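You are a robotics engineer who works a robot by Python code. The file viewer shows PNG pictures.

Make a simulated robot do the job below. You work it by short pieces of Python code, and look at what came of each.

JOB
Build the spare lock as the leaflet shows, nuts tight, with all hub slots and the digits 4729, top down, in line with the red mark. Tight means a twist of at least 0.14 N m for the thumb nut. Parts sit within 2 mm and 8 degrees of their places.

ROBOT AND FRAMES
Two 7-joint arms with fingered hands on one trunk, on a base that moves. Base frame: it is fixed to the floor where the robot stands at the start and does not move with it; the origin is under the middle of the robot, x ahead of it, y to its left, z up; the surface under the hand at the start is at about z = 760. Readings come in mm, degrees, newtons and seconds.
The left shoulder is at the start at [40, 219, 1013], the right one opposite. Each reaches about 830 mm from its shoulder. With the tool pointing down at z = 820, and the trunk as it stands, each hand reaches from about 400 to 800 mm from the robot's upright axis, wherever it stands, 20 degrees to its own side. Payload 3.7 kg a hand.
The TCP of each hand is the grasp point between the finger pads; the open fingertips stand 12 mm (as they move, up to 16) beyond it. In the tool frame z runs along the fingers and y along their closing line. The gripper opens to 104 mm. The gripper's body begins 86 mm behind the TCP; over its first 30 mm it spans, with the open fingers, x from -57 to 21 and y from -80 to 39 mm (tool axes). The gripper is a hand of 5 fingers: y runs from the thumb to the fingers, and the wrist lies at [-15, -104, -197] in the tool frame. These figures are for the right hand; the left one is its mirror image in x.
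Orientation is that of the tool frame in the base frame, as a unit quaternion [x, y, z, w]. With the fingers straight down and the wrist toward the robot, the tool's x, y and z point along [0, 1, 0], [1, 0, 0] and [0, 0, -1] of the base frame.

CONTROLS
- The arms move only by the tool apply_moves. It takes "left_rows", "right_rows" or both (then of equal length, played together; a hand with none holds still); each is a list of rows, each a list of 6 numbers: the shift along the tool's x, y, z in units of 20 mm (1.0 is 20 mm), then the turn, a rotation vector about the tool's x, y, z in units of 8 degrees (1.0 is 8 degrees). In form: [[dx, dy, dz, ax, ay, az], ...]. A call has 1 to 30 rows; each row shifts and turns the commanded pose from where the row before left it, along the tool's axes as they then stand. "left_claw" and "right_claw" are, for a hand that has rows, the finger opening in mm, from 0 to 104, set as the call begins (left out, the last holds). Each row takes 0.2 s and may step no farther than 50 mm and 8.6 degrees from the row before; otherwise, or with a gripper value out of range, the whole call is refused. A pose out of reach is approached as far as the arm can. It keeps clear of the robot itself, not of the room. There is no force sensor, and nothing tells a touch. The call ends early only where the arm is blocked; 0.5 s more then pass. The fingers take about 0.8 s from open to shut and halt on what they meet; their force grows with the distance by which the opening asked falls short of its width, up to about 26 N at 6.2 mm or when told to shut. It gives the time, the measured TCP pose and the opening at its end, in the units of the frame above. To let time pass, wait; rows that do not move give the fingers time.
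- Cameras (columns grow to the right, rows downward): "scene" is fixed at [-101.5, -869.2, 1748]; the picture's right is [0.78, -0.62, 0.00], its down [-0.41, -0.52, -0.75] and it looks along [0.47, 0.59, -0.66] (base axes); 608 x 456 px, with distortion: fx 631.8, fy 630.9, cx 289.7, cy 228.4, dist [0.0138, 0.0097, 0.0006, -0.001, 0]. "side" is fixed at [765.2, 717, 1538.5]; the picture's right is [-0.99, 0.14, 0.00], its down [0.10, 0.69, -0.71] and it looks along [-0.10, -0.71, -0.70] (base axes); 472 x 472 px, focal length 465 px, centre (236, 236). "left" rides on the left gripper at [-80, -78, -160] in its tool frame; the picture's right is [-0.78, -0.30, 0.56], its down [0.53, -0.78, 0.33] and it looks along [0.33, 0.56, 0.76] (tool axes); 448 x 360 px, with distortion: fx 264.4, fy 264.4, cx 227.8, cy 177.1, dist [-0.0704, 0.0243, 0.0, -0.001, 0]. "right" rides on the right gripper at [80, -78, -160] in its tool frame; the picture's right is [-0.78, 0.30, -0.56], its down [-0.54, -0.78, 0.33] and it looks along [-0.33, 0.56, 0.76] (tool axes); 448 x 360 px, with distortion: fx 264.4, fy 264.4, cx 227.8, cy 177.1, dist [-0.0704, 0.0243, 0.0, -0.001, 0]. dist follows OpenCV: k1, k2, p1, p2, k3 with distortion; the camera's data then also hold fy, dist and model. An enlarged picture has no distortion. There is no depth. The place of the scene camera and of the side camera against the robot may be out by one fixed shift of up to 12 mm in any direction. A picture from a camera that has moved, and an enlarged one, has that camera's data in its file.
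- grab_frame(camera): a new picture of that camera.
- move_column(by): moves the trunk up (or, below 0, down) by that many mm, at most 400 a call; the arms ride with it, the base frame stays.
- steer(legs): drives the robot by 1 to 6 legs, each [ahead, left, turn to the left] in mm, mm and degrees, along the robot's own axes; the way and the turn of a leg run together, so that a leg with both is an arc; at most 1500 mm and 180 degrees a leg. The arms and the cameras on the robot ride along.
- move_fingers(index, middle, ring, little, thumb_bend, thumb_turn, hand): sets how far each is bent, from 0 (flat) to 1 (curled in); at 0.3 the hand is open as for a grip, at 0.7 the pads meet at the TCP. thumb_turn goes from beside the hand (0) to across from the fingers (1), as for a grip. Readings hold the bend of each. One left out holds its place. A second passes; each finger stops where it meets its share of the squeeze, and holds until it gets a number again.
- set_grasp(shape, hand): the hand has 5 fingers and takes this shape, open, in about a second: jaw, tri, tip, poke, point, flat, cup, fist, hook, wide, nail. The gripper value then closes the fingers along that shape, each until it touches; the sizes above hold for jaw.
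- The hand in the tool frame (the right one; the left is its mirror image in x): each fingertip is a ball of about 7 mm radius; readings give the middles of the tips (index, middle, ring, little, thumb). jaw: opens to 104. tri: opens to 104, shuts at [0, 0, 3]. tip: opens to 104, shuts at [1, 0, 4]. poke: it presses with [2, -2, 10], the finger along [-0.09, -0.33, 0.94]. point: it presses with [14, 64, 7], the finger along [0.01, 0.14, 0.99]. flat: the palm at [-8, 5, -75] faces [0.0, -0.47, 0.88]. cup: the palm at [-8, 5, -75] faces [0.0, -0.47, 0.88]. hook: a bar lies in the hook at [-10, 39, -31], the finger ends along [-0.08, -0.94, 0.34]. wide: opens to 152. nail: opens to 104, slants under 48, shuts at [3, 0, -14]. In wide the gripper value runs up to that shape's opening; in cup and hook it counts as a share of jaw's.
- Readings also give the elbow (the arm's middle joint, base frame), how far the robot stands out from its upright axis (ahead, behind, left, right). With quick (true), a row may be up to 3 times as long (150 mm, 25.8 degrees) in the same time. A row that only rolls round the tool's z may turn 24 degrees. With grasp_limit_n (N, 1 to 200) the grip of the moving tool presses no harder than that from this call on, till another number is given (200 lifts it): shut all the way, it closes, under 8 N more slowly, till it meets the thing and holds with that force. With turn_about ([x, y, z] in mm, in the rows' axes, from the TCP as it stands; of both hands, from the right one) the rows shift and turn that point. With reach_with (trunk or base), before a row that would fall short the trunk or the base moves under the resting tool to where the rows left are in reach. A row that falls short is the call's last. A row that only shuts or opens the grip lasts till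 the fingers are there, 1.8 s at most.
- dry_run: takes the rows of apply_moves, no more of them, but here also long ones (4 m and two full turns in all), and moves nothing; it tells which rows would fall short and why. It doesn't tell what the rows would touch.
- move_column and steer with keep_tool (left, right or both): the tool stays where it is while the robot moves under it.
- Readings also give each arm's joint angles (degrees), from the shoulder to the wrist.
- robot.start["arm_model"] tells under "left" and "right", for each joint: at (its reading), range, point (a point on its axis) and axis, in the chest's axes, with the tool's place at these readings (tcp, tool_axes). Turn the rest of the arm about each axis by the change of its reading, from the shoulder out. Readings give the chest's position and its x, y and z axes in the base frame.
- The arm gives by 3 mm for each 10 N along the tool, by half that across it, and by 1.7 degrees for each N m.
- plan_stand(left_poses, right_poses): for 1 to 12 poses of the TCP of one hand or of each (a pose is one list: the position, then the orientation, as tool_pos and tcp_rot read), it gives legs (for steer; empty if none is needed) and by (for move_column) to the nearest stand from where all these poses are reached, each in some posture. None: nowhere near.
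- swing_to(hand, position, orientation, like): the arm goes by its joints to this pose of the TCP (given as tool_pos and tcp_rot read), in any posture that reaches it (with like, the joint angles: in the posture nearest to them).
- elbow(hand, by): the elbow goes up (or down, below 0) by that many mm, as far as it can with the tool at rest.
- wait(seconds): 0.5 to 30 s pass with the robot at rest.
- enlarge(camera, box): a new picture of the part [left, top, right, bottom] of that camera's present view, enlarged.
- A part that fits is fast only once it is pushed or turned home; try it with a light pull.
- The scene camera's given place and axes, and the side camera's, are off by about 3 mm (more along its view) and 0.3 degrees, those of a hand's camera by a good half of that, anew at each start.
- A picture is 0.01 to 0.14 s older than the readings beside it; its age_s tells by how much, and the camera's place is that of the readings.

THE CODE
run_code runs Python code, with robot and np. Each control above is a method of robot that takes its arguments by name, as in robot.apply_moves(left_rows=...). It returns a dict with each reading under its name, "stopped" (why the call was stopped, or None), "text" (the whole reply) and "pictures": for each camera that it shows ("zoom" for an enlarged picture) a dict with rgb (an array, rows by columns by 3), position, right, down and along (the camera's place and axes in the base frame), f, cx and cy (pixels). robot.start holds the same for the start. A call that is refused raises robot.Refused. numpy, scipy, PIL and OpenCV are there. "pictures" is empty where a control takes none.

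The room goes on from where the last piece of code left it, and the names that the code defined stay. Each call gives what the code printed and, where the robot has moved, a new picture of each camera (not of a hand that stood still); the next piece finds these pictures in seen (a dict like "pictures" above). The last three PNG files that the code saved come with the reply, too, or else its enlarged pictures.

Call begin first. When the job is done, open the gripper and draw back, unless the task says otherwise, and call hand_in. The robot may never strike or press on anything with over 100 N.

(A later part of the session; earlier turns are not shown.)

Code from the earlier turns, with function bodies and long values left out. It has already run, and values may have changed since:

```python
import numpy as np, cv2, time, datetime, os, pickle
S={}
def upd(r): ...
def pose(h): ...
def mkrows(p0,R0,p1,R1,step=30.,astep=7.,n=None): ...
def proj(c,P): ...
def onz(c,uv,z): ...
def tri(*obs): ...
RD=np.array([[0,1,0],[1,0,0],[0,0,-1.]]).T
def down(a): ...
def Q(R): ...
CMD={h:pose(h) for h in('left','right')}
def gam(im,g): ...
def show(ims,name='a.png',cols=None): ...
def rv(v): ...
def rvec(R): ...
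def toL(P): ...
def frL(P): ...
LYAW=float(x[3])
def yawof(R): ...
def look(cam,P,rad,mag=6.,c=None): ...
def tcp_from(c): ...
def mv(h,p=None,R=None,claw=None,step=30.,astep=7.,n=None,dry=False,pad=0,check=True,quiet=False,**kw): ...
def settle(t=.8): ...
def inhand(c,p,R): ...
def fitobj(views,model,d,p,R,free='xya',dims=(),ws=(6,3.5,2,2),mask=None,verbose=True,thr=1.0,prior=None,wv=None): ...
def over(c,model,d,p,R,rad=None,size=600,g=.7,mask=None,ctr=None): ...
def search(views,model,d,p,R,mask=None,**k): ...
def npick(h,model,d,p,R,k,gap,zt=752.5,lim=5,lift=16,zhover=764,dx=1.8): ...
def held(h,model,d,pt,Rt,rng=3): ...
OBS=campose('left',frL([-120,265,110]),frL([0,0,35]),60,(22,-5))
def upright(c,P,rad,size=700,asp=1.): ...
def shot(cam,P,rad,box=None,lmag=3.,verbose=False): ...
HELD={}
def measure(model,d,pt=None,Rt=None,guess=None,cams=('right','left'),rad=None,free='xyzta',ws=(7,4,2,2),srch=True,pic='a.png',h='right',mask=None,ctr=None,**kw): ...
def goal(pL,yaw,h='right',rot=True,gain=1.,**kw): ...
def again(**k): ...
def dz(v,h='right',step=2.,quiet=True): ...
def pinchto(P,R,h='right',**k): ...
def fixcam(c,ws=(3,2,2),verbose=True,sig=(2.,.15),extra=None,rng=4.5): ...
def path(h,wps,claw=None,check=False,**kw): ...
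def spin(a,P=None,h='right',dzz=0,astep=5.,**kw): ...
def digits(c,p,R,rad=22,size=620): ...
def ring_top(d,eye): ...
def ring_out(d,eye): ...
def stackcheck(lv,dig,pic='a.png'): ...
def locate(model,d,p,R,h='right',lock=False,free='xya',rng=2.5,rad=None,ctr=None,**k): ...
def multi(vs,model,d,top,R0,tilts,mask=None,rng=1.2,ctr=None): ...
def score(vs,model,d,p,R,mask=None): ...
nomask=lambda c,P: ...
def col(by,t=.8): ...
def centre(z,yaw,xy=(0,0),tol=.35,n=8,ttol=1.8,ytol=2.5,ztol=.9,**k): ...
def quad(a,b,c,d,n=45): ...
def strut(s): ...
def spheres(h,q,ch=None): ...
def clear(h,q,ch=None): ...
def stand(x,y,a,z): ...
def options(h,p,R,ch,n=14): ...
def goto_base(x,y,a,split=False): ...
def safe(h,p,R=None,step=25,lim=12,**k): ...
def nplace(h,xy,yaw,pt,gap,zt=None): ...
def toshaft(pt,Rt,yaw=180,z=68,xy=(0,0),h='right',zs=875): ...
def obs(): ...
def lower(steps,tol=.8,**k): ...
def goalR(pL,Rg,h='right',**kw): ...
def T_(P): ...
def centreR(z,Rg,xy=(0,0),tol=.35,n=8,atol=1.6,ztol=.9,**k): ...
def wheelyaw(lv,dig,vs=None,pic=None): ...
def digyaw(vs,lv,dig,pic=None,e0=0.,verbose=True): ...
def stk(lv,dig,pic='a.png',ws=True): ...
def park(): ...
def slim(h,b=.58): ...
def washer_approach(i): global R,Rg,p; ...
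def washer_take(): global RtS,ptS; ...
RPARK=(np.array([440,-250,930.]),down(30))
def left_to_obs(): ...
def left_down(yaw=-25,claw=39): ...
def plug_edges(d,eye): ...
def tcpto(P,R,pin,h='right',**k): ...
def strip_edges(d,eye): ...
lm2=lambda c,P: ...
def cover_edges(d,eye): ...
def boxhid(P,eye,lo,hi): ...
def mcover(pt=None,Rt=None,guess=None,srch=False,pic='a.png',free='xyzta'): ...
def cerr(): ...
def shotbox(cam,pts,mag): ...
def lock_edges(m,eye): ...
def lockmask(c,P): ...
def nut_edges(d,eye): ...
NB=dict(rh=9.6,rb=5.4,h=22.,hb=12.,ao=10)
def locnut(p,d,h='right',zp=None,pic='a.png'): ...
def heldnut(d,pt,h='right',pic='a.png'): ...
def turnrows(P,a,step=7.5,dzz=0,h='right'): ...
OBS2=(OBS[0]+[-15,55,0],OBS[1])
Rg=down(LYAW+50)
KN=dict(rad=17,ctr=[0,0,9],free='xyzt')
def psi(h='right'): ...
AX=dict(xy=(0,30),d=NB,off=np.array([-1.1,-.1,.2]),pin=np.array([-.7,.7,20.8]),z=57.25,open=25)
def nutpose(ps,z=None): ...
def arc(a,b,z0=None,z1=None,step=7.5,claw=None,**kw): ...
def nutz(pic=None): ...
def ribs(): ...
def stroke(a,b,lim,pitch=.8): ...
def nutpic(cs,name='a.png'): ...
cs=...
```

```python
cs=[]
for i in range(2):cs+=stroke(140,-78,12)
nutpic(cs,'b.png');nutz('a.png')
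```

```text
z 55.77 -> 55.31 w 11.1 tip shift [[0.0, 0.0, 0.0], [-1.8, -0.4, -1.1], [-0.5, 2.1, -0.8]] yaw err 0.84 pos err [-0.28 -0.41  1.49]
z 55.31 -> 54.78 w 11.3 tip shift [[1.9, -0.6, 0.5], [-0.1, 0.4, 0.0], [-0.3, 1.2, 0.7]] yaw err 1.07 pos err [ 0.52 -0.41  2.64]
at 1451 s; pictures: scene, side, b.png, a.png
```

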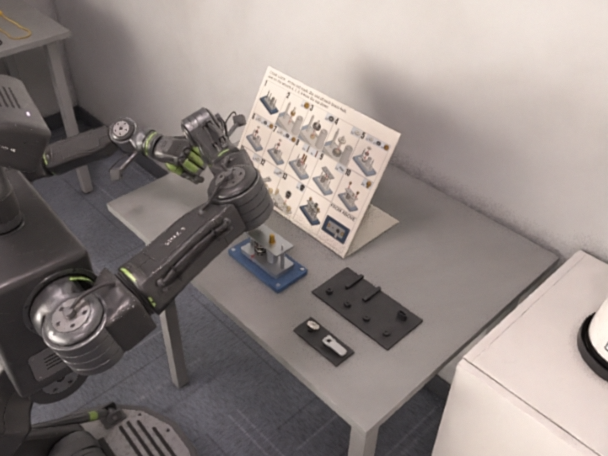

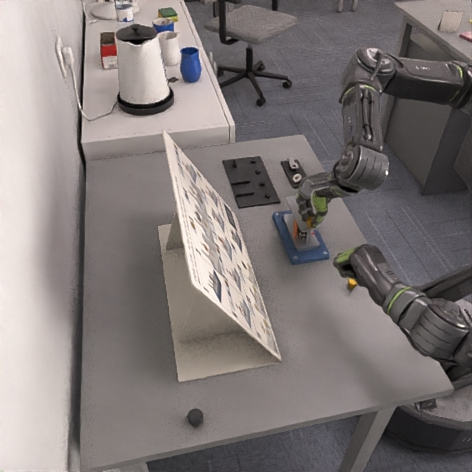

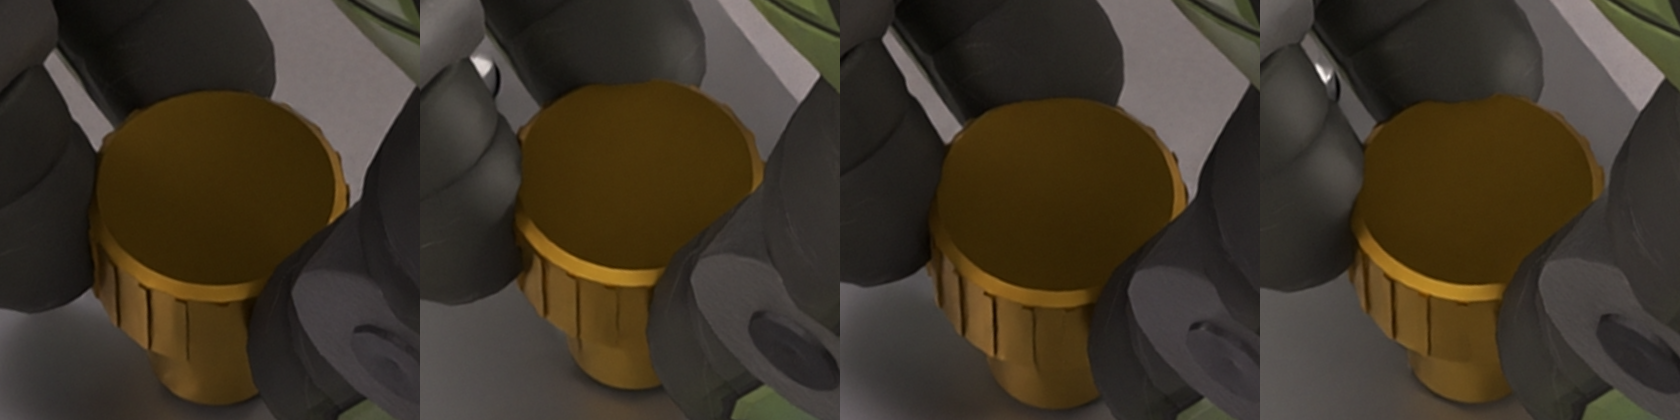

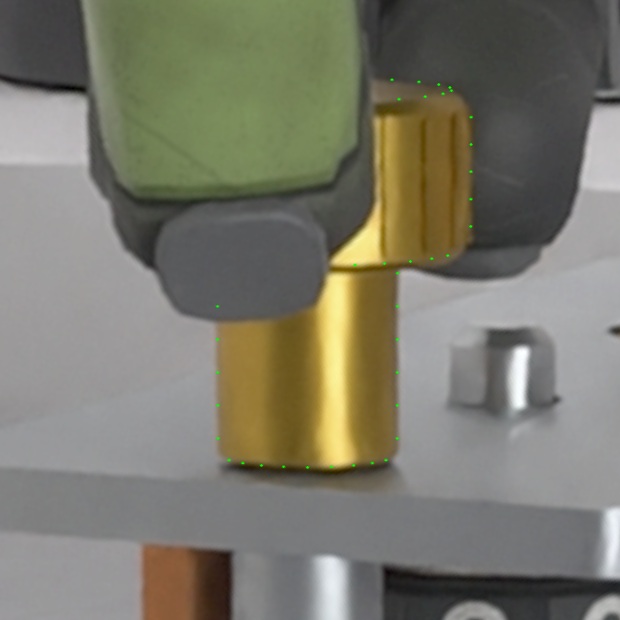

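```python
def resync(ps,n=2,verbose=True):
    """open hand: bring the true tcp to the ideal pose round the nut's axis"""
    for i in range(n):
        settle(.6);c=shot('right',frL([*AX['xy'],AX['z']+12]),6);tp,tR=tcp_from(c)
        pg,Rg=nutpose(ps);pg=pg+AX['off'];e=pg-tp;ea=rvec(Rg@tR.T)
        if verbose:print('resync',e,ea)
        if np.linalg.norm(e)<.7 and np.linalg.norm(ea)<.6:break
        cp,cR=CMD['right'];mv('right',cp+e,rv(ea)@cR,step=3,quiet=True,check=False);CMD['right']=nutpose(ps)
def unwrap(c,rel=True):
    d=AX['d'];g=frL([*AX['xy'],AX['z']]);eye=c['position']-g;az=np.degrees(np.arctan2(eye[1],eye[0]))
    an=az+np.arange(-70,70,.25);zs=np.linspace(d['h']-1.6,d['hb']+1.2,60);r=d['rh']+.1
    P=g+np.stack([r*np.cos(np.radians(an))[None].repeat(60,0),r*np.sin(np.radians(an))[None].repeat(60,0),zs[:,None].repeat(len(an),1)],-1)
    u=proj(c,P.reshape(-1,3)).reshape(60,len(an),2).astype(np.float32);return cv2.remap(c['rgb'],u[...,0],u[...,1],cv2.INTER_LINEAR),an
def ribshot(cam='right'):
    d=AX['d'];return shot(cam,frL([*AX['xy'],AX['z']+d['h']-5]),d['rh']+3)
mv('right',claw=AX['open'],grasp_limit_n=200,quiet=True);settle(.6);arc(psi(),120,step=8);resync(120,3)
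c=ribshot();im0,an0=unwrap(c)
mv('right',claw=0,grasp_limit_n=12,quiet=True);settle(1.)
U=[(im0,an0,psi())]
for k in range(6):
    if k:arc(psi(),psi()-7);settle(.6)
    c=ribshot();im,an=unwrap(c);U.append((im,an,psi()))
show([gam(u[0],.6) for u in U],cols=1);print([(round(u[1][0],1),round(u[2],1)) for u in U])
```

```text
resync [ 0.94 -1.32 -3.13] [-0.31 -0.14 -1.06]
resync [-0.33 -0.    0.46] [ 0.03  0.16 -0.1 ]
[(np.float64(-170.0), 120.0), (np.float64(-169.9), 120.0), (np.float64(-177.1), 113.0), (np.float64(-183.5), 106.0), (np.float64(-191.5), 99.0), (np.float64(-198.4), 92.0), (np.float64(-205.2), 85.0)]
at 1469 s; pictures: scene, right, side, a.png
```

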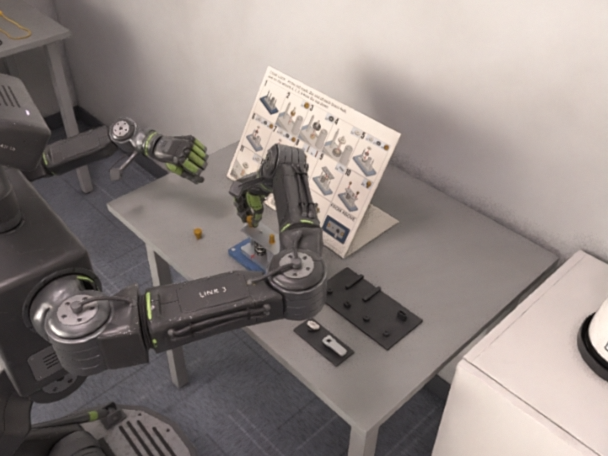

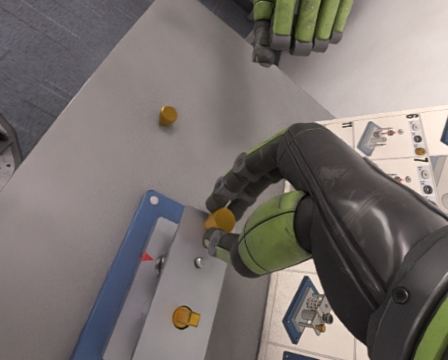

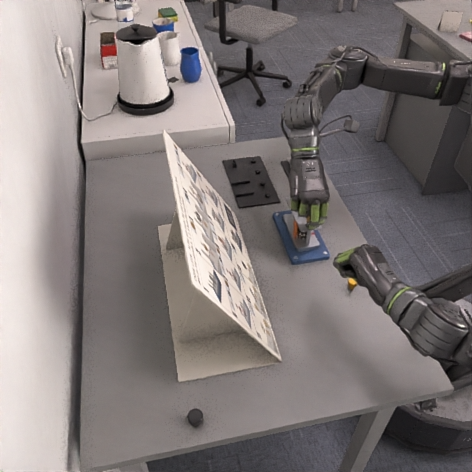

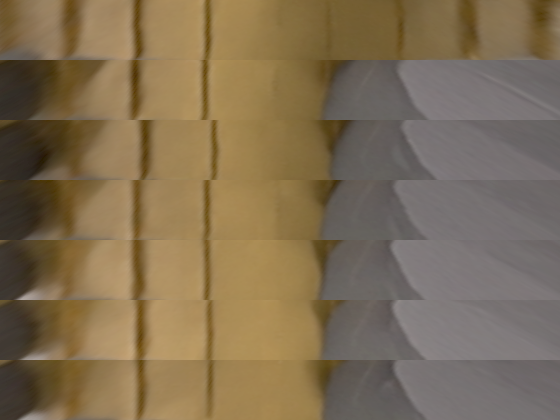

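```python
from scipy.ndimage import gaussian_filter1d as g1
def ribphase(im,an,per=18.,win=(95,240)):
    f=np.log(im[12:48].astype(float).mean((0,2))+5);h=np.minimum(g1(f,1.5)-g1(f,10),0)[win[0]:win[1]];a=an[win[0]:win[1]]
    z=(h**2*np.exp(2j*np.pi*a/per)).sum();return np.angle(z)/(2*np.pi)*per,abs(z)/(h**2).sum()
TR={}
def track_start(per=18.):
    im,an=unwrap(ribshot());ph,q=ribphase(im,an,per);TR.update(ph=ph,ang=0.,psi0=psi(),last=psi(),ims=[im],per=per)
def track(verbose=True):
    per=TR['per'];im,an=unwrap(ribshot());ph,q=ribphase(im,an,per);dp=psi()-TR['last'];mid=dp/2
    d=(ph-TR['ph']-mid+per/2)%per-per/2+mid;TR['ang']+=d;TR['ph']=ph;TR['last']=psi();TR['ims'].append(im)
    pm,Rm=pose('right');f=np.array(S['right_fingertips'])[[0,1,4],:2].ravel()
    if verbose:print('psi %.0f hand %.1f nut %.1f (step %.1f) q %.2f'%(psi(),psi()-TR['psi0'],TR['ang'],d,q),'tips',f,'yawerr %.2f'%rvec(Rm@CMD['right'][1].T)[2])
    return d
track_start();n=0
while psi()>-75:
    arc(psi(),psi()-10,step=5);settle(.5);d=track();n=n+1 if d>-3 else 0
    if n>=3:break
show([gam(u,.6) for u in TR['ims']],cols=2);print(nutz())
```

```text
psi 75 hand -10.0 nut -10.0 (step -10.0) q 0.98 tips [  9.3  10.9  -9.6  13.   -0.1 -14.1] yawerr 0.03
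psi 65 hand -20.0 nut -18.6 (step -8.6) q 0.98 tips [  9.3  10.9  -8.9  12.5  -0.6 -14.3] yawerr 0.08
psi 55 hand -30.0 nut -30.2 (step -11.6) q 0.98 tips [  9.3  10.9  -8.9  12.5  -0.1 -13.9] yawerr -0.03
psi 45 hand -40.0 nut -40.0 (step -9.9) q 0.98 tips [  9.3  10.9  -8.9  12.5  -0.1 -13.9] yawerr 0.21
psi 35 hand -50.0 nut -50.0 (step -10.0) q 0.99 tips [  9.3  10.9  -8.8  12.4  -0.1 -13.9] yawerr -0.01
psi 25 hand -60.0 nut -60.4 (step -10.4) q 0.98 tips [  9.3  10.9  -7.6  11.    0.3 -14.3] yawerr 0.15
psi 15 hand -70.0 nut -69.8 (step -9.4) q 0.98 tips [  9.3  10.9  -7.   12.3   0.3 -14.3] yawerr 0.04
psi 5 hand -80.0 nut -79.6 (step -9.8) q 0.98 tips [  9.3  10.9  -7.2  13.6   0.3 -14.3] yawerr -0.10
psi -5 hand -90.0 nut -88.7 (step -9.1) q 0.98 tips [  9.3  10.9  -7.2  13.6   0.3 -14.3] yawerr 0.25
psi -15 hand -100.0 nut -99.6 (step -11.0) q 0.97 tips [  9.3  10.9  -7.2  13.6   0.3 -14.3] yawerr 0.11
psi -25 hand -110.0 nut -110.4 (step -10.8) q 0.98 tips [  9.3  10.9  -7.2  13.6   0.3 -14.3] yawerr -0.12
psi -35 hand -120.0 nut -119.1 (step -8.7) q 0.98 tips [ 10.3  10.   -7.2  13.6   0.3 -14.3] yawerr 0.31
psi -45 hand -130.0 nut -129.3 (step -10.2) q 0.98 tips [  9.   11.5  -7.2  13.6   0.3 -14.3] yawerr -0.15
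psi -55 hand -140.0 nut -139.4 (step -10.1) q 0.98 tips [  9.   11.5  -7.2  13.6   0.3 -14.3] yawerr 0.08
psi -65 hand -150.0 nut -149.2 (step -9.8) q 0.98 tips [  9.   11.5  -7.2  13.6   0.3 -14.3] yawerr 0.00
psi -75 hand -160.0 nut -158.1 (step -8.9) q 0.98 tips [  9.   11.5  -7.2  13.6   0.3 -14.3] yawerr 0.16
54.2888396138004
at 1489 s; pictures: scene, right, side, a.png
```

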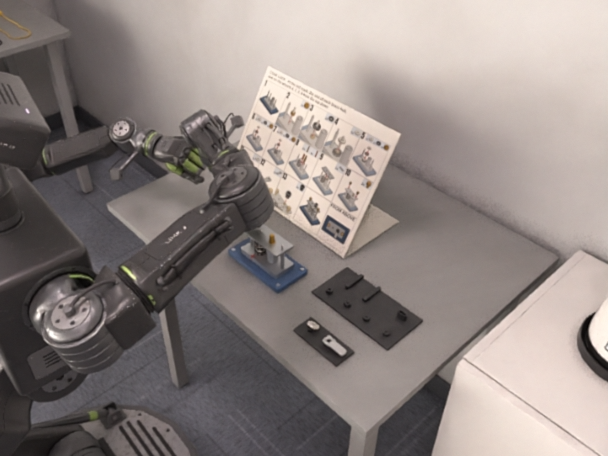

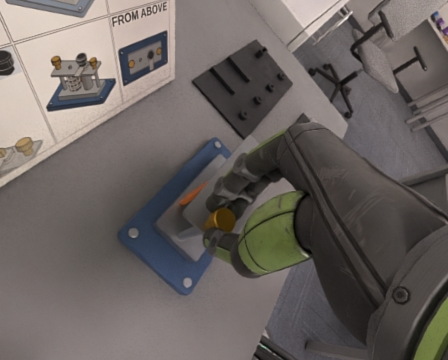

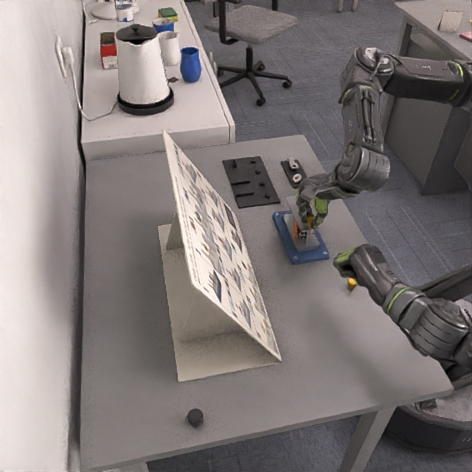

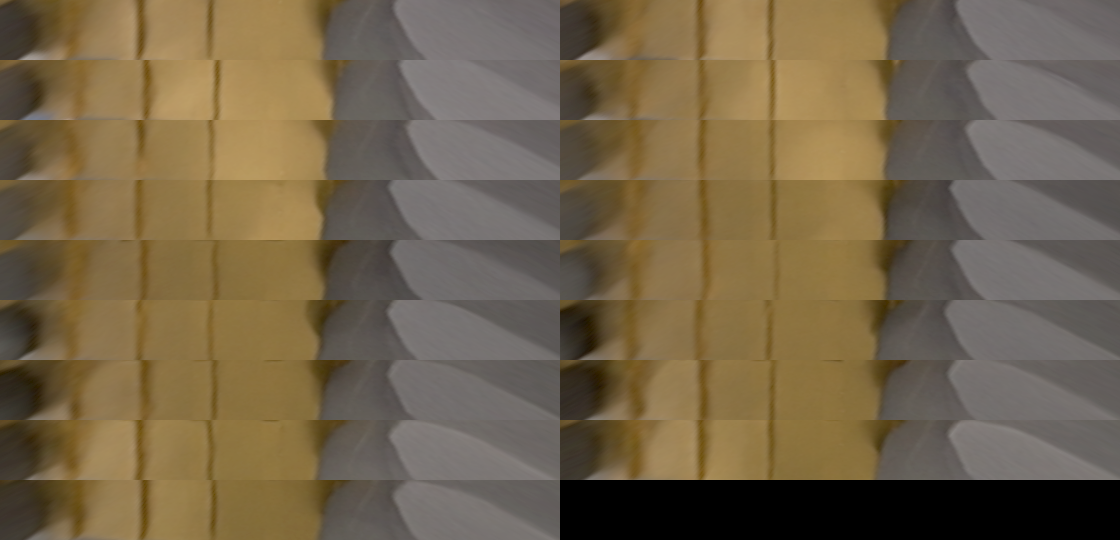

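```python
def regrip(ps,lim):
    mv('right',claw=AX['open'],grasp_limit_n=200,quiet=True);settle(.6);arc(psi(),ps,step=8);resync(ps,3,False)
    mv('right',claw=0,grasp_limit_n=lim,quiet=True);settle(1.)
def tracked(end=-75,step=10,nstall=3,per=18.):
    track_start(per);n=0
    while psi()>end:
        arc(psi(),psi()-step,step=5);settle(.5);d=track();n=n+1 if d>-.3*step else 0
        if n>=nstall:break
    show([gam(u,.6) for u in TR['ims']],cols=2);return n>=nstall
regrip(110,12);print(tracked());print(nutz('b.png'))
```

```text
psi 100 hand -10.0 nut -8.8 (step -8.8) q 0.98 tips [  8.9  10.3  -9.   11.6  -0.3 -14.2] yawerr -0.05
psi 90 hand -20.0 nut -18.1 (step -9.3) q 0.98 tips [  8.9  10.3  -8.5  13.3  -0.3 -14.2] yawerr -0.05
psi 80 hand -30.0 nut -28.4 (step -10.3) q 0.99 tips [  8.7  10.6  -8.2  13.5  -0.3 -14.2] yawerr 0.09
psi 70 hand -40.0 nut -38.9 (step -10.6) q 0.98 tips [  8.7  10.6  -8.2  13.5   0.1 -13.5] yawerr -0.05
psi 60 hand -50.0 nut -49.0 (step -10.0) q 0.98 tips [  8.7  10.6  -8.2  13.5   0.4 -13.8] yawerr 0.16
psi 50 hand -60.0 nut -58.1 (step -9.1) q 0.98 tips [  8.7  10.6  -8.2  13.5   0.8 -13.7] yawerr 0.07
psi 40 hand -70.0 nut -67.4 (step -9.3) q 0.98 tips [  8.7  10.6  -8.2  13.5  -0.6 -13.9] yawerr -0.08
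psi 30 hand -80.0 nut -76.3 (step -9.0) q 0.97 tips [  8.7  10.6  -8.2  13.5  -0.6 -13.9] yawerr 0.02
psi 20 hand -90.0 nut -88.5 (step -12.2) q 0.99 tips [  8.7  10.6  -9.2  11.9  -0.6 -13.9] yawerr 0.06
psi 10 hand -100.0 nut -96.0 (step -7.5) q 0.99 tips [  8.7  10.6  -8.3  12.8  -1.6 -14.1] yawerr 0.04
psi 0 hand -110.0 nut -104.3 (step -8.4) q 0.99 tips [  8.7  10.6  -8.3  12.8  -1.6 -14.1] yawerr 0.11
psi -10 hand -120.0 nut -113.6 (step -9.3) q 0.97 tips [  8.7  10.6  -8.9  13.1  -0.5 -13.7] yawerr -0.18
psi -20 hand -130.0 nut -123.2 (step -9.6) q 0.98 tips [  8.7  10.6  -8.9  13.1  -0.5 -13.7] yawerr 0.29
psi -30 hand -140.0 nut -130.7 (step -7.6) q 0.95 tips [  8.7  10.6  -8.9  13.1  -0.5 -13.7] yawerr 0.08
psi -40 hand -150.0 nut -136.0 (step -5.3) q 0.97 tips [  9.1   9.7  -9.   12.   -1.6 -14.3] yawerr 0.23
psi -50 hand -160.0 nut -138.8 (step -2.8) q 0.98 tips [  9.1   9.7  -8.4  11.7  -0.1 -13.8] yawerr -0.03
psi -60 hand -170.0 nut -144.4 (step -5.6) q 0.99 tips [  9.5   9.2  -9.2  13.7  -1.3 -13.9] yawerr 0.15
psi -70 hand -180.0 nut -150.9 (step -6.4) q 0.98 tips [  8.8   9.   -9.2  13.7  -1.3 -13.9] yawerr 0.30
psi -80 hand -190.0 nut -159.3 (step -8.4) q 0.98 tips [  8.8   9.   -9.2  13.7  -1.3 -13.9] yawerr 0.07
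False
54.167579295030116
at 1524 s; pictures: scene, right, side, a.png, b.png
```

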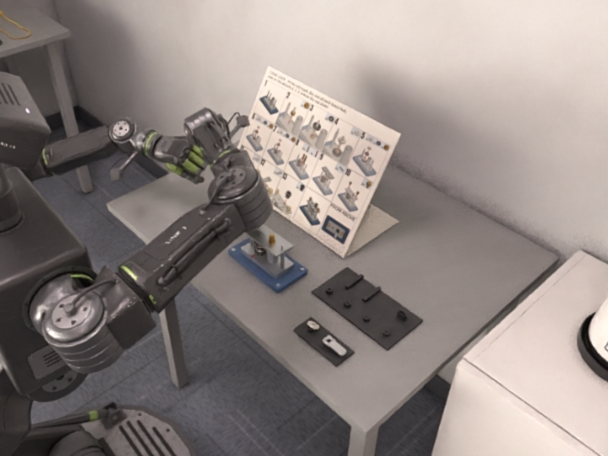

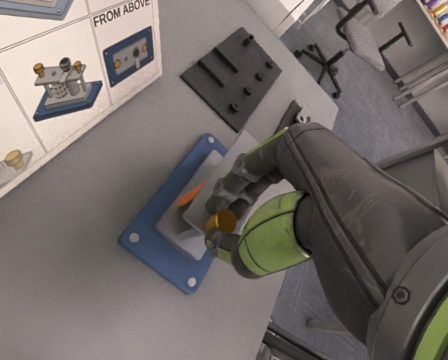

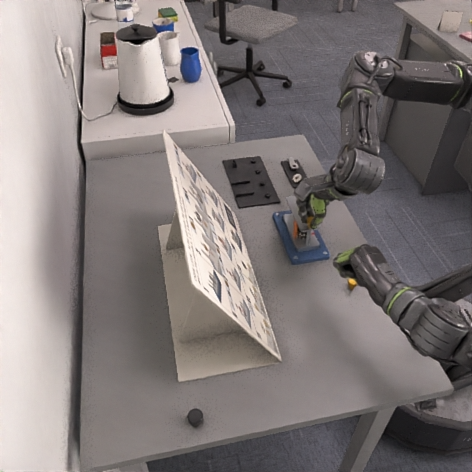

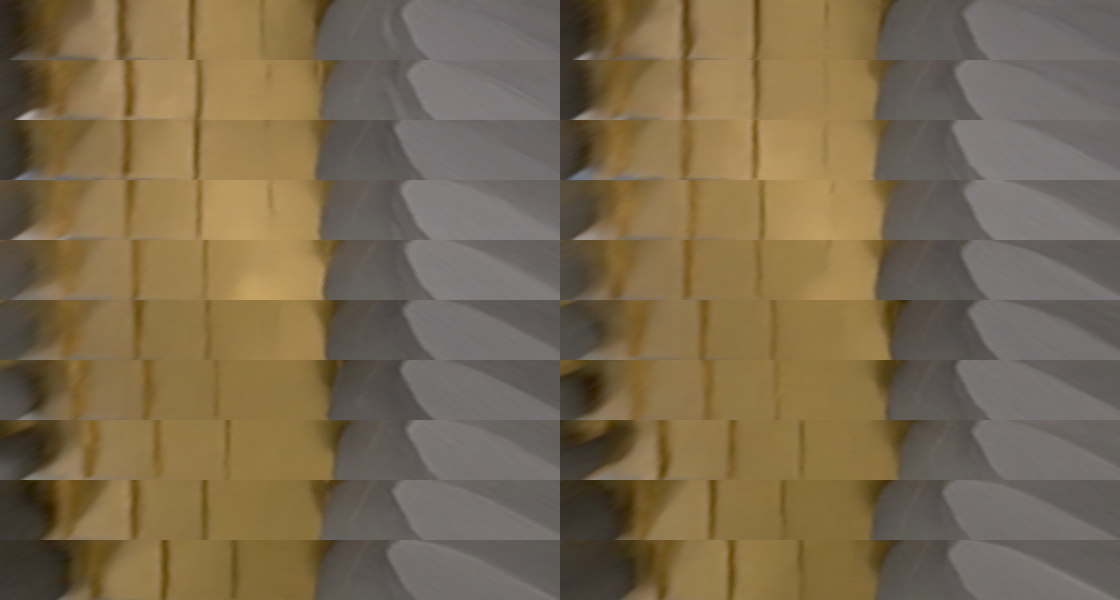

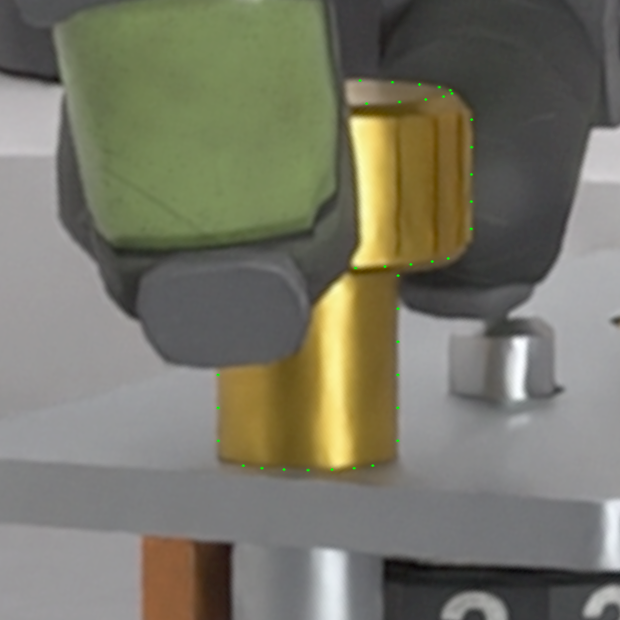

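```python
def track(verbose=True):
    per=TR['per'];c=ribshot();im,an=unwrap(c);ph,q=ribphase(im,an,per);dp=psi()-TR['last'];mid=dp/2
    d=(ph-TR['ph']-mid+per/2)%per-per/2+mid;TR['ang']+=d;TR['ph']=ph;TR['last']=psi();TR['ims'].append(im)
    pm,Rm=pose('right');tp,tR=tcp_from(c);f=np.array(S['right_fingertips'])[[0,1,4],:2].ravel();ye=rvec(tR@CMD['right'][1].T)[2];TR.setdefault('log',[]).append((psi(),TR['ang'],ye,rvec(Rm@CMD['right'][1].T)[2]))
    if verbose:print('psi %.0f hand %.1f nut %.1f (step %.1f) q %.2f'%(psi(),psi()-TR['psi0'],TR['ang'],d,q),'tips',f,'lag %.2f %.2f'%(ye,TR['log'][-1][3]),'w',S['right_width'])
    return d
AX['z']=54.3;regrip(110,18);print(tracked(end=-40));print(nutz('b.png'))
```

```text
psi 100 hand -10.0 nut -0.7 (step -0.7) q 0.98 tips [  8.5   9.  -10.6  12.3  -2.6 -12.5] lag 0.04 -0.16 w 8.9
psi 90 hand -20.0 nut -1.3 (step -0.6) q 0.97 tips [ 10.4   9.9  -9.8  11.2  -2.6 -12.2] lag 0.35 0.17 w 9.6
psi 80 hand -30.0 nut -7.0 (step -5.7) q 0.99 tips [  8.4  10.4 -10.2  11.2  -3.1 -13. ] lag 0.13 -0.03 w 10.1
psi 70 hand -40.0 nut -17.9 (step -11.0) q 0.98 tips [  8.4  10.4 -10.2  11.2  -2.  -13.1] lag 0.20 0.08 w 10.1
psi 60 hand -50.0 nut -21.0 (step -3.1) q 0.78 tips [  8.7   8.1 -10.6   9.2  11.5  -1. ] lag -0.02 -0.20 w 8.5
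psi 50 hand -60.0 nut -26.6 (step -5.6) q 0.73 tips [ 8.7  8.1 -9.4  9.9 11.  -1.2] lag 0.10 0.18 w 8.5
psi 40 hand -70.0 nut -35.4 (step -8.9) q 0.93 tips [ 7.4  8.7 -7.4 11.5 11.5 -1.5] lag 0.14 0.02 w 6.2
psi 30 hand -80.0 nut -34.6 (step 0.9) q 0.81 tips [  9.2   7.7 -10.   10.4  11.5  -1.5] lag 0.40 0.28 w 5.8
psi 20 hand -90.0 nut -41.1 (step -6.5) q 0.95 tips [ 10.    7.5 -10.   10.4  10.3  -1.2] lag 0.23 0.15 w 5.2
psi 10 hand -100.0 nut -49.4 (step -8.4) q 0.94 tips [ 10.    7.5 -10.   10.4  10.3  -1.2] lag 0.23 0.20 w 4.9
psi 0 hand -110.0 nut -52.7 (step -3.3) q 0.94 tips [10.   7.5 -8.3  9.8 10.3 -1.2] lag 0.07 0.11 w 4.5
psi -10 hand -120.0 nut -58.2 (step -5.5) q 0.61 tips [10.   7.5 -8.4 10.9 10.3 -1.2] lag -0.09 -0.02 w 5.0
psi -20 hand -130.0 nut -68.6 (step -10.4) q 0.55 tips [10.   7.5 -8.3  9.6 10.3 -1.2] lag 0.21 0.13 w 5.0
psi -30 hand -140.0 nut -82.4 (step -13.8) q 0.54 tips [10.   7.5 -8.3  9.6 10.3 -1.2] lag -0.07 -0.17 w 5.0
psi -40 hand -150.0 nut -95.7 (step -13.4) q 0.94 tips [10.   7.5 -8.3  9.6 10.3 -1.2] lag -0.33 -0.44 w 5.0
False
54.165672409095116
at 1555 s; pictures: scene, right, side, a.png, b.png
```

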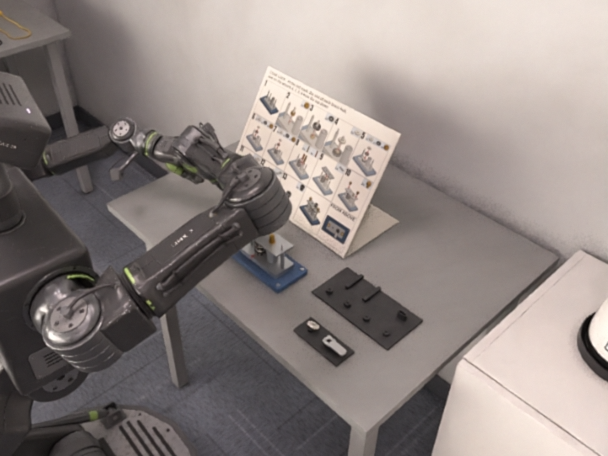

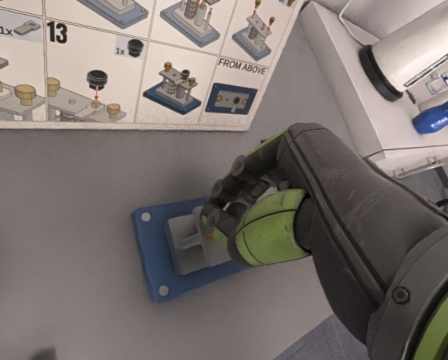

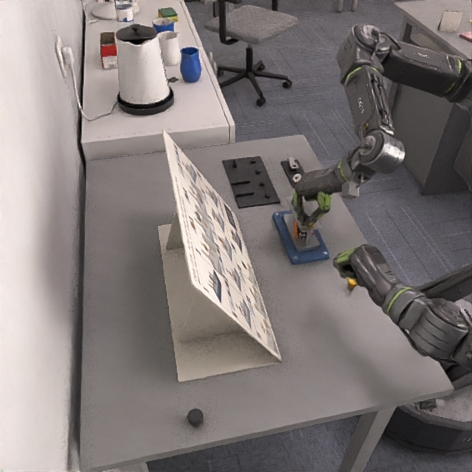

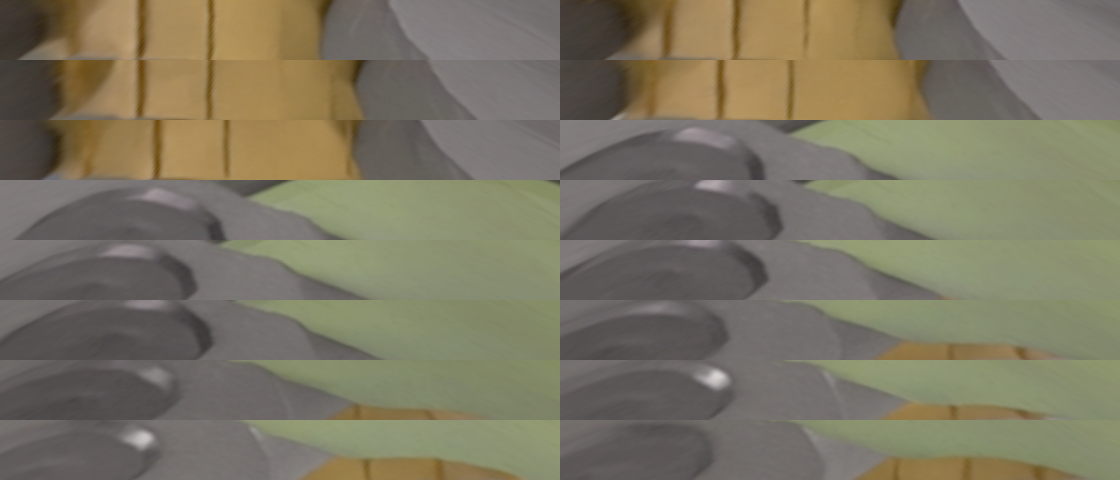

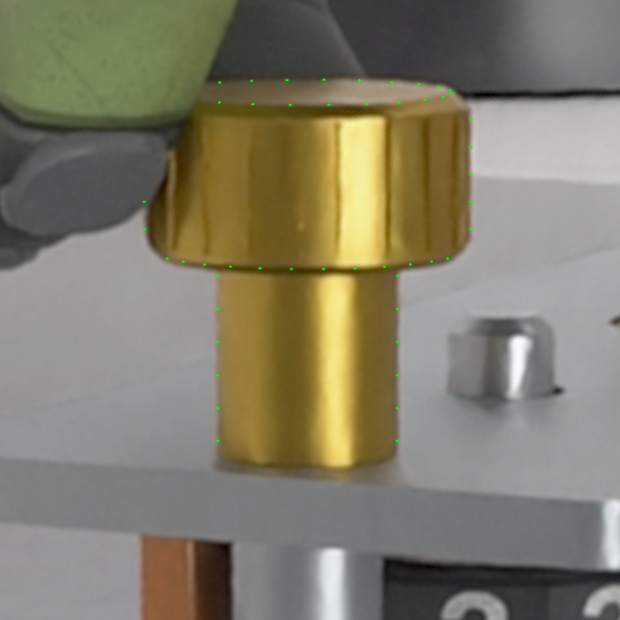

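```python
print(S['right_fingertips'],S['right_bend'])
def tracked(end=-75,step=10,nstall=3,per=18.,pic='a.png'):
    track_start(per);n=0;TR['log']=[];f0=np.array(S['right_fingertips'])[[0,1,4]];print('grip',f0.tolist(),'w',S['right_width'])
    while psi()>end:
        arc(psi(),psi()-step,step=4);settle(.5);d=track();n=n+1 if d>-.25*step else 0
        f=np.array(S['right_fingertips'])[[0,1,4]]
        if np.linalg.norm(f-f0,axis=1).max()>5.5:print('finger strays',f.tolist());break
        if n>=nstall:break
    if pic:show([gam(u,.6) for u in TR['ims']],pic,cols=2)
    return n>=nstall
mv('right',claw=AX['open'],grasp_limit_n=200,quiet=True);settle(1);print(S['right_fingertips'])
AX['pin']=np.array([-.7,.7,18.]);regrip(50,26)
c=shot('left',frL([0,30,68]),22);show(upright(c,frL([0,30,68]),24,620),'b.png')
print(tracked(end=-10,step=6,nstall=5))
```

```text
[[10.0, 7.5, 4.1], [-8.3, 9.6, 5.2], [-24.8, -4.3, -65.6], [-37.6, -4.7, -70.9], [10.3, -1.2, -1.6]] [0.7, 0.67, 1.0, 1.0, 0.72, 0.98]
[[7.5, 18.3, 3.8], [-8.1, 19.9, 3.7], [-25.6, -6.2, -54.4], [-35.5, -7.8, -62.2], [-0.9, -21.0, 2.8]]
grip [[9.3, 11.0, 2.7], [-8.9, 13.4, 4.8], [-0.3, -13.3, 3.1]] w 11.4
psi 44 hand -6.0 nut -0.8 (step -0.8) q 0.98 tips [  9.3  11.   -8.6  13.3   0.  -12.3] lag 0.36 0.24 w 9.7
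psi 38 hand -12.0 nut -1.3 (step -0.5) q 0.98 tips [  8.5  10.1  -8.6  13.3  -1.4 -12.5] lag 0.05 0.02 w 9.0
psi 32 hand -18.0 nut -0.8 (step 0.5) q 0.96 tips [  9.7   9.6  -8.6  13.3  -2.5 -12.7] lag 0.50 0.43 w 8.9
psi 26 hand -24.0 nut -2.1 (step -1.3) q 0.94 tips [  9.8   8.8  -3.8  14.1   2.1 -11.9] lag 0.36 0.48 w 7.9
psi 20 hand -30.0 nut 3.1 (step 5.1) q 0.90 tips [ 7.  10.4 -6.1 10.1 14.1  5. ] lag 0.03 0.06 w 6.4
finger strays [[7.0, 10.4, 3.5], [-6.1, 10.1, 4.4], [14.1, 5.0, -4.4]]
True
at 1573 s; pictures: scene, right, side, b.png, a.png
```

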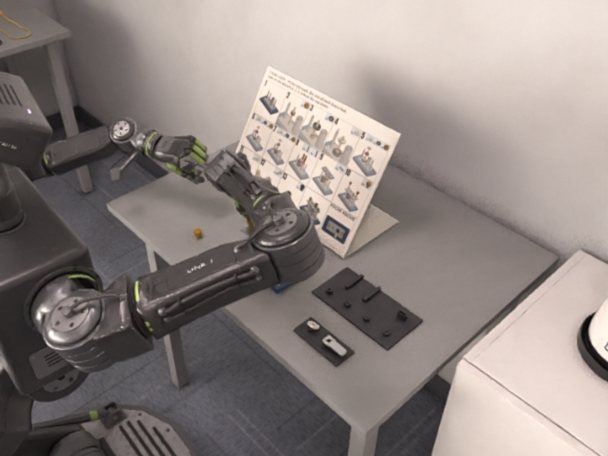

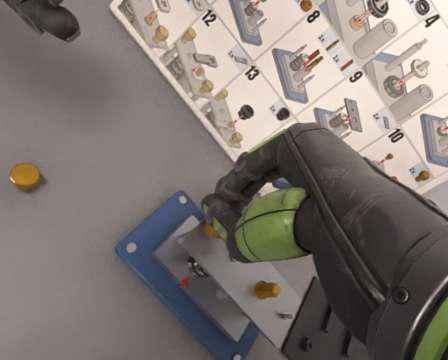

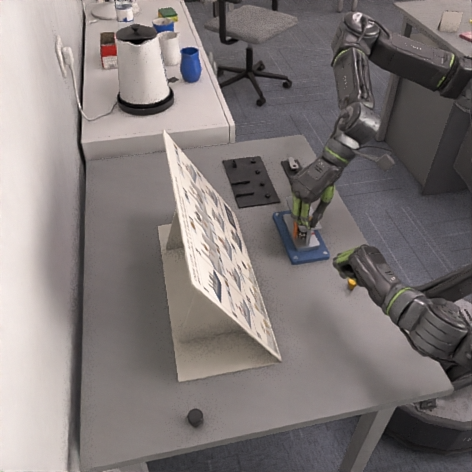

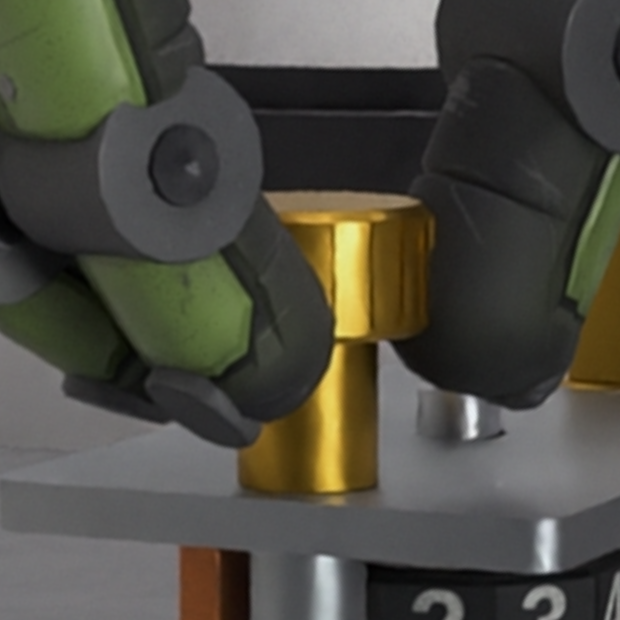

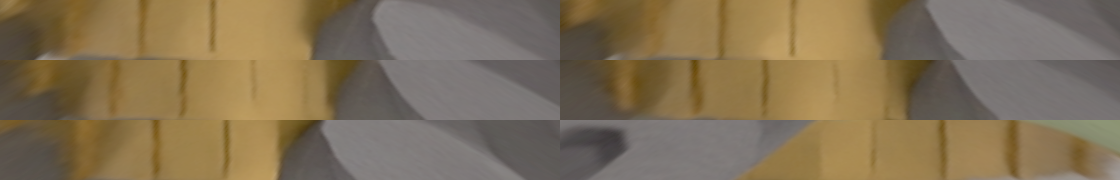

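```python
import inspect
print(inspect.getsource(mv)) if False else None
mv('right',claw=25,grasp_limit_n=200);settle(.8)
print(S['right_fingertips'],S['right_width'])
dz(45,step=6);settle(.8)
print(pose('right'),psi())
```

```text
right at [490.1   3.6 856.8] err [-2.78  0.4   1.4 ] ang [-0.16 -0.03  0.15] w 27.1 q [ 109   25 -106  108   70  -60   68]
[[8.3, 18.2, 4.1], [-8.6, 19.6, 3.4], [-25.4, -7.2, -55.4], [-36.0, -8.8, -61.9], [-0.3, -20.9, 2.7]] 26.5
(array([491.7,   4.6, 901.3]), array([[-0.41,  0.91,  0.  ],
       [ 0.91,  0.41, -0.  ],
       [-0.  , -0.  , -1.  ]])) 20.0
at 1578 s; pictures: scene, right, side
```

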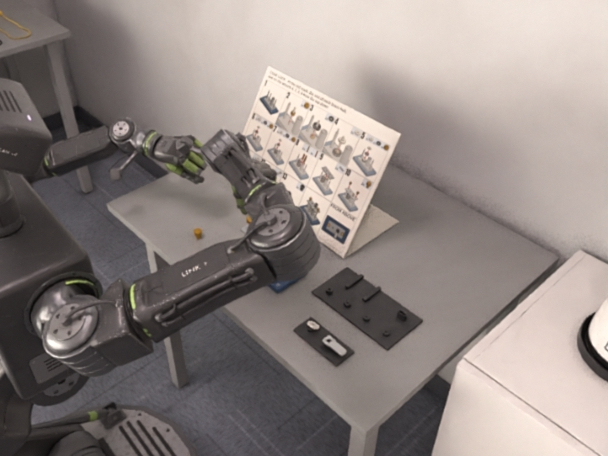

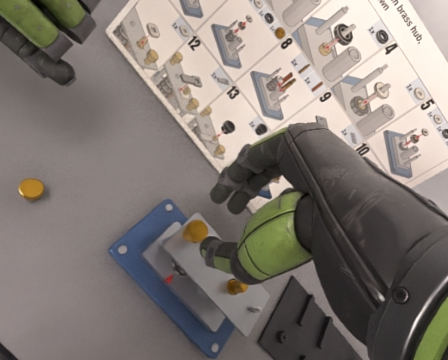

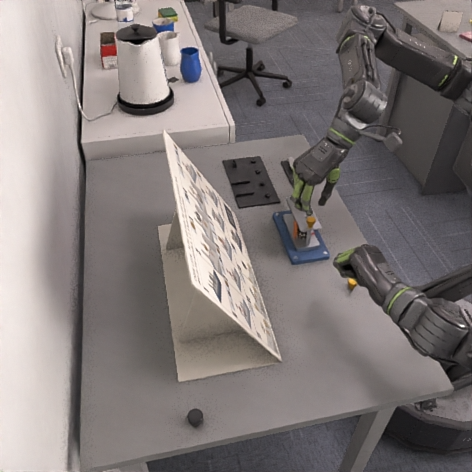

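```python
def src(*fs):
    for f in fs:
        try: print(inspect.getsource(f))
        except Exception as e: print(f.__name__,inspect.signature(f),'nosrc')
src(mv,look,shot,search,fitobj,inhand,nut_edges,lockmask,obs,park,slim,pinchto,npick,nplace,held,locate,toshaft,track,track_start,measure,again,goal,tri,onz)
print(Rg,yawof(Rg@RD.T),OBS,OBS2,RPARK,CMD['left'],pose('left'))
```

```text
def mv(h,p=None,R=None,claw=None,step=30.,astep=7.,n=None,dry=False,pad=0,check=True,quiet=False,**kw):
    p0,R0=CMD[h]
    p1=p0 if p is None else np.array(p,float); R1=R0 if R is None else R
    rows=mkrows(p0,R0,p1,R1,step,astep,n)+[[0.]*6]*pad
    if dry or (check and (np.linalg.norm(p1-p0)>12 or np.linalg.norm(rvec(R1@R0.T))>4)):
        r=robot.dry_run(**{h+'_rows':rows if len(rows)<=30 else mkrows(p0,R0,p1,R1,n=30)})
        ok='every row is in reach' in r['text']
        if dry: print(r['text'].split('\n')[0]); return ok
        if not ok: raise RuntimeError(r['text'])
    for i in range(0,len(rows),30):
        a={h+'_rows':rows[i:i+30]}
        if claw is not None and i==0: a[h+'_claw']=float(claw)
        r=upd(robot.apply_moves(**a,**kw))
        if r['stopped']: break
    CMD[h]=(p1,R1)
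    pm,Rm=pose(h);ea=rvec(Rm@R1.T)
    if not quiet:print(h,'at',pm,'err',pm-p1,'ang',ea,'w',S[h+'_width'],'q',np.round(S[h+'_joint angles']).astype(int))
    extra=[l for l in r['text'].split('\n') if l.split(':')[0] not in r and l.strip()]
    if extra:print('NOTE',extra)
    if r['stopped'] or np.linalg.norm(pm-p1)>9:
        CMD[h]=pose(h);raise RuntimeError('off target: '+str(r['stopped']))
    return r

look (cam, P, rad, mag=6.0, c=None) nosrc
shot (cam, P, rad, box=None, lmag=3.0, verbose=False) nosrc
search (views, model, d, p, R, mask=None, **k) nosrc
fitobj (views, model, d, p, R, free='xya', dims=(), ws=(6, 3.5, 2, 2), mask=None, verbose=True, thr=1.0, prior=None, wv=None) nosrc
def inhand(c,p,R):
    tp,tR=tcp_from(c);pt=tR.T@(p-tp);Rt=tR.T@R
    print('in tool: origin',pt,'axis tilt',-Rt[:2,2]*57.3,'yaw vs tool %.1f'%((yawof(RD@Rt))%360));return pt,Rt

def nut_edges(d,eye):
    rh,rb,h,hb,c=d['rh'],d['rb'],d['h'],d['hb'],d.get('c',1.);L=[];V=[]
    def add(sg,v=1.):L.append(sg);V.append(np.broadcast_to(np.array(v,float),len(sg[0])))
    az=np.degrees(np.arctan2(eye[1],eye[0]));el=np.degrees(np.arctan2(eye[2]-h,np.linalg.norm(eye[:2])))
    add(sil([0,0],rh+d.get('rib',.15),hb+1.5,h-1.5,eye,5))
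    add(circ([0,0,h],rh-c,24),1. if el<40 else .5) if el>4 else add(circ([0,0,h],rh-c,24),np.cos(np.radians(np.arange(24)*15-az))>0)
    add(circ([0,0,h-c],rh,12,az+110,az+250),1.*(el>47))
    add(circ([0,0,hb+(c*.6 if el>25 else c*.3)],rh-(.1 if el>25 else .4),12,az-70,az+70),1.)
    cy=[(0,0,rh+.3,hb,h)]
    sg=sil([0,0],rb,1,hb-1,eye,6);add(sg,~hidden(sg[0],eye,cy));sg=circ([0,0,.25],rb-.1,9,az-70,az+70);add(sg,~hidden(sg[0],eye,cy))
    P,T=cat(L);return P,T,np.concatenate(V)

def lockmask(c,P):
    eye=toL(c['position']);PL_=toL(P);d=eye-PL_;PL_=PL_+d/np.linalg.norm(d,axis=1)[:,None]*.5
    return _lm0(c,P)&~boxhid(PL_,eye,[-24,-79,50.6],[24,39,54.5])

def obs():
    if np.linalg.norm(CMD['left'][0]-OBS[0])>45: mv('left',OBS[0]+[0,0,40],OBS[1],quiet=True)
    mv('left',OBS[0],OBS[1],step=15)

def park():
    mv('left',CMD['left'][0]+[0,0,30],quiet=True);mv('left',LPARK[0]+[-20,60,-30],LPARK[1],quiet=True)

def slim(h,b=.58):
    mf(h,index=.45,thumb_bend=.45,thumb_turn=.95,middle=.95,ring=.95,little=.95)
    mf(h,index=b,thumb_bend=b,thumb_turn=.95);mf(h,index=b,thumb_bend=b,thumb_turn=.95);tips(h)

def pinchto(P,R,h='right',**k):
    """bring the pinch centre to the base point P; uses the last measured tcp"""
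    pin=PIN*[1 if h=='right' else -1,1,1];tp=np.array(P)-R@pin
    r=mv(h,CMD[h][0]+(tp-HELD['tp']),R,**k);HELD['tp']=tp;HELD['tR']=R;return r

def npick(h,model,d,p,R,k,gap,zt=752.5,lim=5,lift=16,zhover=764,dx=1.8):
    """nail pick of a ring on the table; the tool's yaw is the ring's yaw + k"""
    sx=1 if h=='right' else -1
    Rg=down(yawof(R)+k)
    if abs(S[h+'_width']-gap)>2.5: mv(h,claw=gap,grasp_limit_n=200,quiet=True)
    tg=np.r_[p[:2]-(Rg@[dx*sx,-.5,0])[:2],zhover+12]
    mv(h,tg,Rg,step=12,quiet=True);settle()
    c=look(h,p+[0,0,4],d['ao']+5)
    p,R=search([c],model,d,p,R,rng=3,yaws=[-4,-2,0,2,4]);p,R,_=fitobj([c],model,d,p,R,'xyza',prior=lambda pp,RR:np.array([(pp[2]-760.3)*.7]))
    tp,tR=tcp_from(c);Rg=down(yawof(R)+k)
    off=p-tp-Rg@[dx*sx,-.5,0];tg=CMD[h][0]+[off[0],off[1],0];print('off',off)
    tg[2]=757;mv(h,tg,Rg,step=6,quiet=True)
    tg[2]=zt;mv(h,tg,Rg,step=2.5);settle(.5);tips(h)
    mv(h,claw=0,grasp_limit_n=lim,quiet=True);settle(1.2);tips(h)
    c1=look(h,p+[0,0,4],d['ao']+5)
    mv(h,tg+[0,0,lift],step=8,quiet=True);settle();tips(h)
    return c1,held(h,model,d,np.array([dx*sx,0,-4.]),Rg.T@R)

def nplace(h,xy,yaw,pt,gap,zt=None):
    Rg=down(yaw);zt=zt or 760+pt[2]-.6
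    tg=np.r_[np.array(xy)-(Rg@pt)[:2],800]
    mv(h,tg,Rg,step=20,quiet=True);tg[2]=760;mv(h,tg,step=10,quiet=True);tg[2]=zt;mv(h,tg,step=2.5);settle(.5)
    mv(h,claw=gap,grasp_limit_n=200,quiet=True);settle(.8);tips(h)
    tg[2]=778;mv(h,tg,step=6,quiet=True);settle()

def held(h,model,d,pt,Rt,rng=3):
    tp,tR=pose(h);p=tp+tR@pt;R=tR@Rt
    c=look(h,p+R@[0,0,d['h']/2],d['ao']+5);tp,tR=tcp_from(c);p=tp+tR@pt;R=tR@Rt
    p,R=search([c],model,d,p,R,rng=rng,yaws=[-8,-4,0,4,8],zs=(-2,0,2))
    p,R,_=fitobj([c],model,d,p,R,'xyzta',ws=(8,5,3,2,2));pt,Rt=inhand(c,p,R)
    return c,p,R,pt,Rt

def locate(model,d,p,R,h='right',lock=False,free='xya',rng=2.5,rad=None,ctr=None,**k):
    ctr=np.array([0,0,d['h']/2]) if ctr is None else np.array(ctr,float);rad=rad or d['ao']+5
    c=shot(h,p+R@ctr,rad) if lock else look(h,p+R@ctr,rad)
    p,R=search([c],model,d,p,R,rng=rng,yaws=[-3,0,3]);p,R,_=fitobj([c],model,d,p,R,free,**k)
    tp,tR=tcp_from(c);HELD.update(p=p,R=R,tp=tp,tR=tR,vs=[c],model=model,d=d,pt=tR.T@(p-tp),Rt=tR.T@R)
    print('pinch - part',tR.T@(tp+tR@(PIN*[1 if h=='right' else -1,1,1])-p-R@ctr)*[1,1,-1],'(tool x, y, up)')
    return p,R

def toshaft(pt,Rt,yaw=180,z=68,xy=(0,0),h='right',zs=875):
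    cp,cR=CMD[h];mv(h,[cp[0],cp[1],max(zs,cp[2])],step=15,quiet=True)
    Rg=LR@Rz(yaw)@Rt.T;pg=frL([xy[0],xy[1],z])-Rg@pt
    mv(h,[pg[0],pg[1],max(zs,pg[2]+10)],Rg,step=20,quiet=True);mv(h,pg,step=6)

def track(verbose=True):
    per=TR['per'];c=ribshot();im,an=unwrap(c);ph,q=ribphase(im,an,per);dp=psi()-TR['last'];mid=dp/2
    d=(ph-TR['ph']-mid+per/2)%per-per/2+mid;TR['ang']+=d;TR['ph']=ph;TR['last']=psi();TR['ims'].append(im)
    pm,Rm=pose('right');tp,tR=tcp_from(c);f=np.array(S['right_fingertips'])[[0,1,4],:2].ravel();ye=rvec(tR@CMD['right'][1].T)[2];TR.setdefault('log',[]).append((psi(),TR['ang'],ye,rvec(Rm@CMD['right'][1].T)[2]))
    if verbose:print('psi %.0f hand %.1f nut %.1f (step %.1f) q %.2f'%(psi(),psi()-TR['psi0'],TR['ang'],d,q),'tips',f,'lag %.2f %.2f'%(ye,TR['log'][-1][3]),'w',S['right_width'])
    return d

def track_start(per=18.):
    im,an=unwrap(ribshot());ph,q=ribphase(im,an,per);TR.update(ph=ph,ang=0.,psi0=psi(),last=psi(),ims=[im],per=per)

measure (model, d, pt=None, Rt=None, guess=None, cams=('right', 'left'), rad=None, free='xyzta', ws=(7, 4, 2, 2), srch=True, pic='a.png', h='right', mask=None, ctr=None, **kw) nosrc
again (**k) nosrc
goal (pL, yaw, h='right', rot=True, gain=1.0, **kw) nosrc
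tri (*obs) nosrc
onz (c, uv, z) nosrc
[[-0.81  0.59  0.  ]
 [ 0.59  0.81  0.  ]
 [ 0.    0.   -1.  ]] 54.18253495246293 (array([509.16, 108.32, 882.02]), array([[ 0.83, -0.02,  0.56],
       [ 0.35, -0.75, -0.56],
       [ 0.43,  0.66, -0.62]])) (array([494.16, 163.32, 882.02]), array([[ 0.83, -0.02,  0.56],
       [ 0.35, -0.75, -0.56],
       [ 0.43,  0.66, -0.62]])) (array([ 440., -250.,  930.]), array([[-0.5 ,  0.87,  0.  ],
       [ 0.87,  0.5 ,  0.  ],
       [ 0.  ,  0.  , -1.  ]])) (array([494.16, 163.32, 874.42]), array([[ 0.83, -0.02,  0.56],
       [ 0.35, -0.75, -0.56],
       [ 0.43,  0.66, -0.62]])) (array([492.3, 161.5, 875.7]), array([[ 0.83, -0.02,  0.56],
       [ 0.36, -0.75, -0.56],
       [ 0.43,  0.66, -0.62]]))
at 1578 s; pictures: none, as the robot has not moved
```

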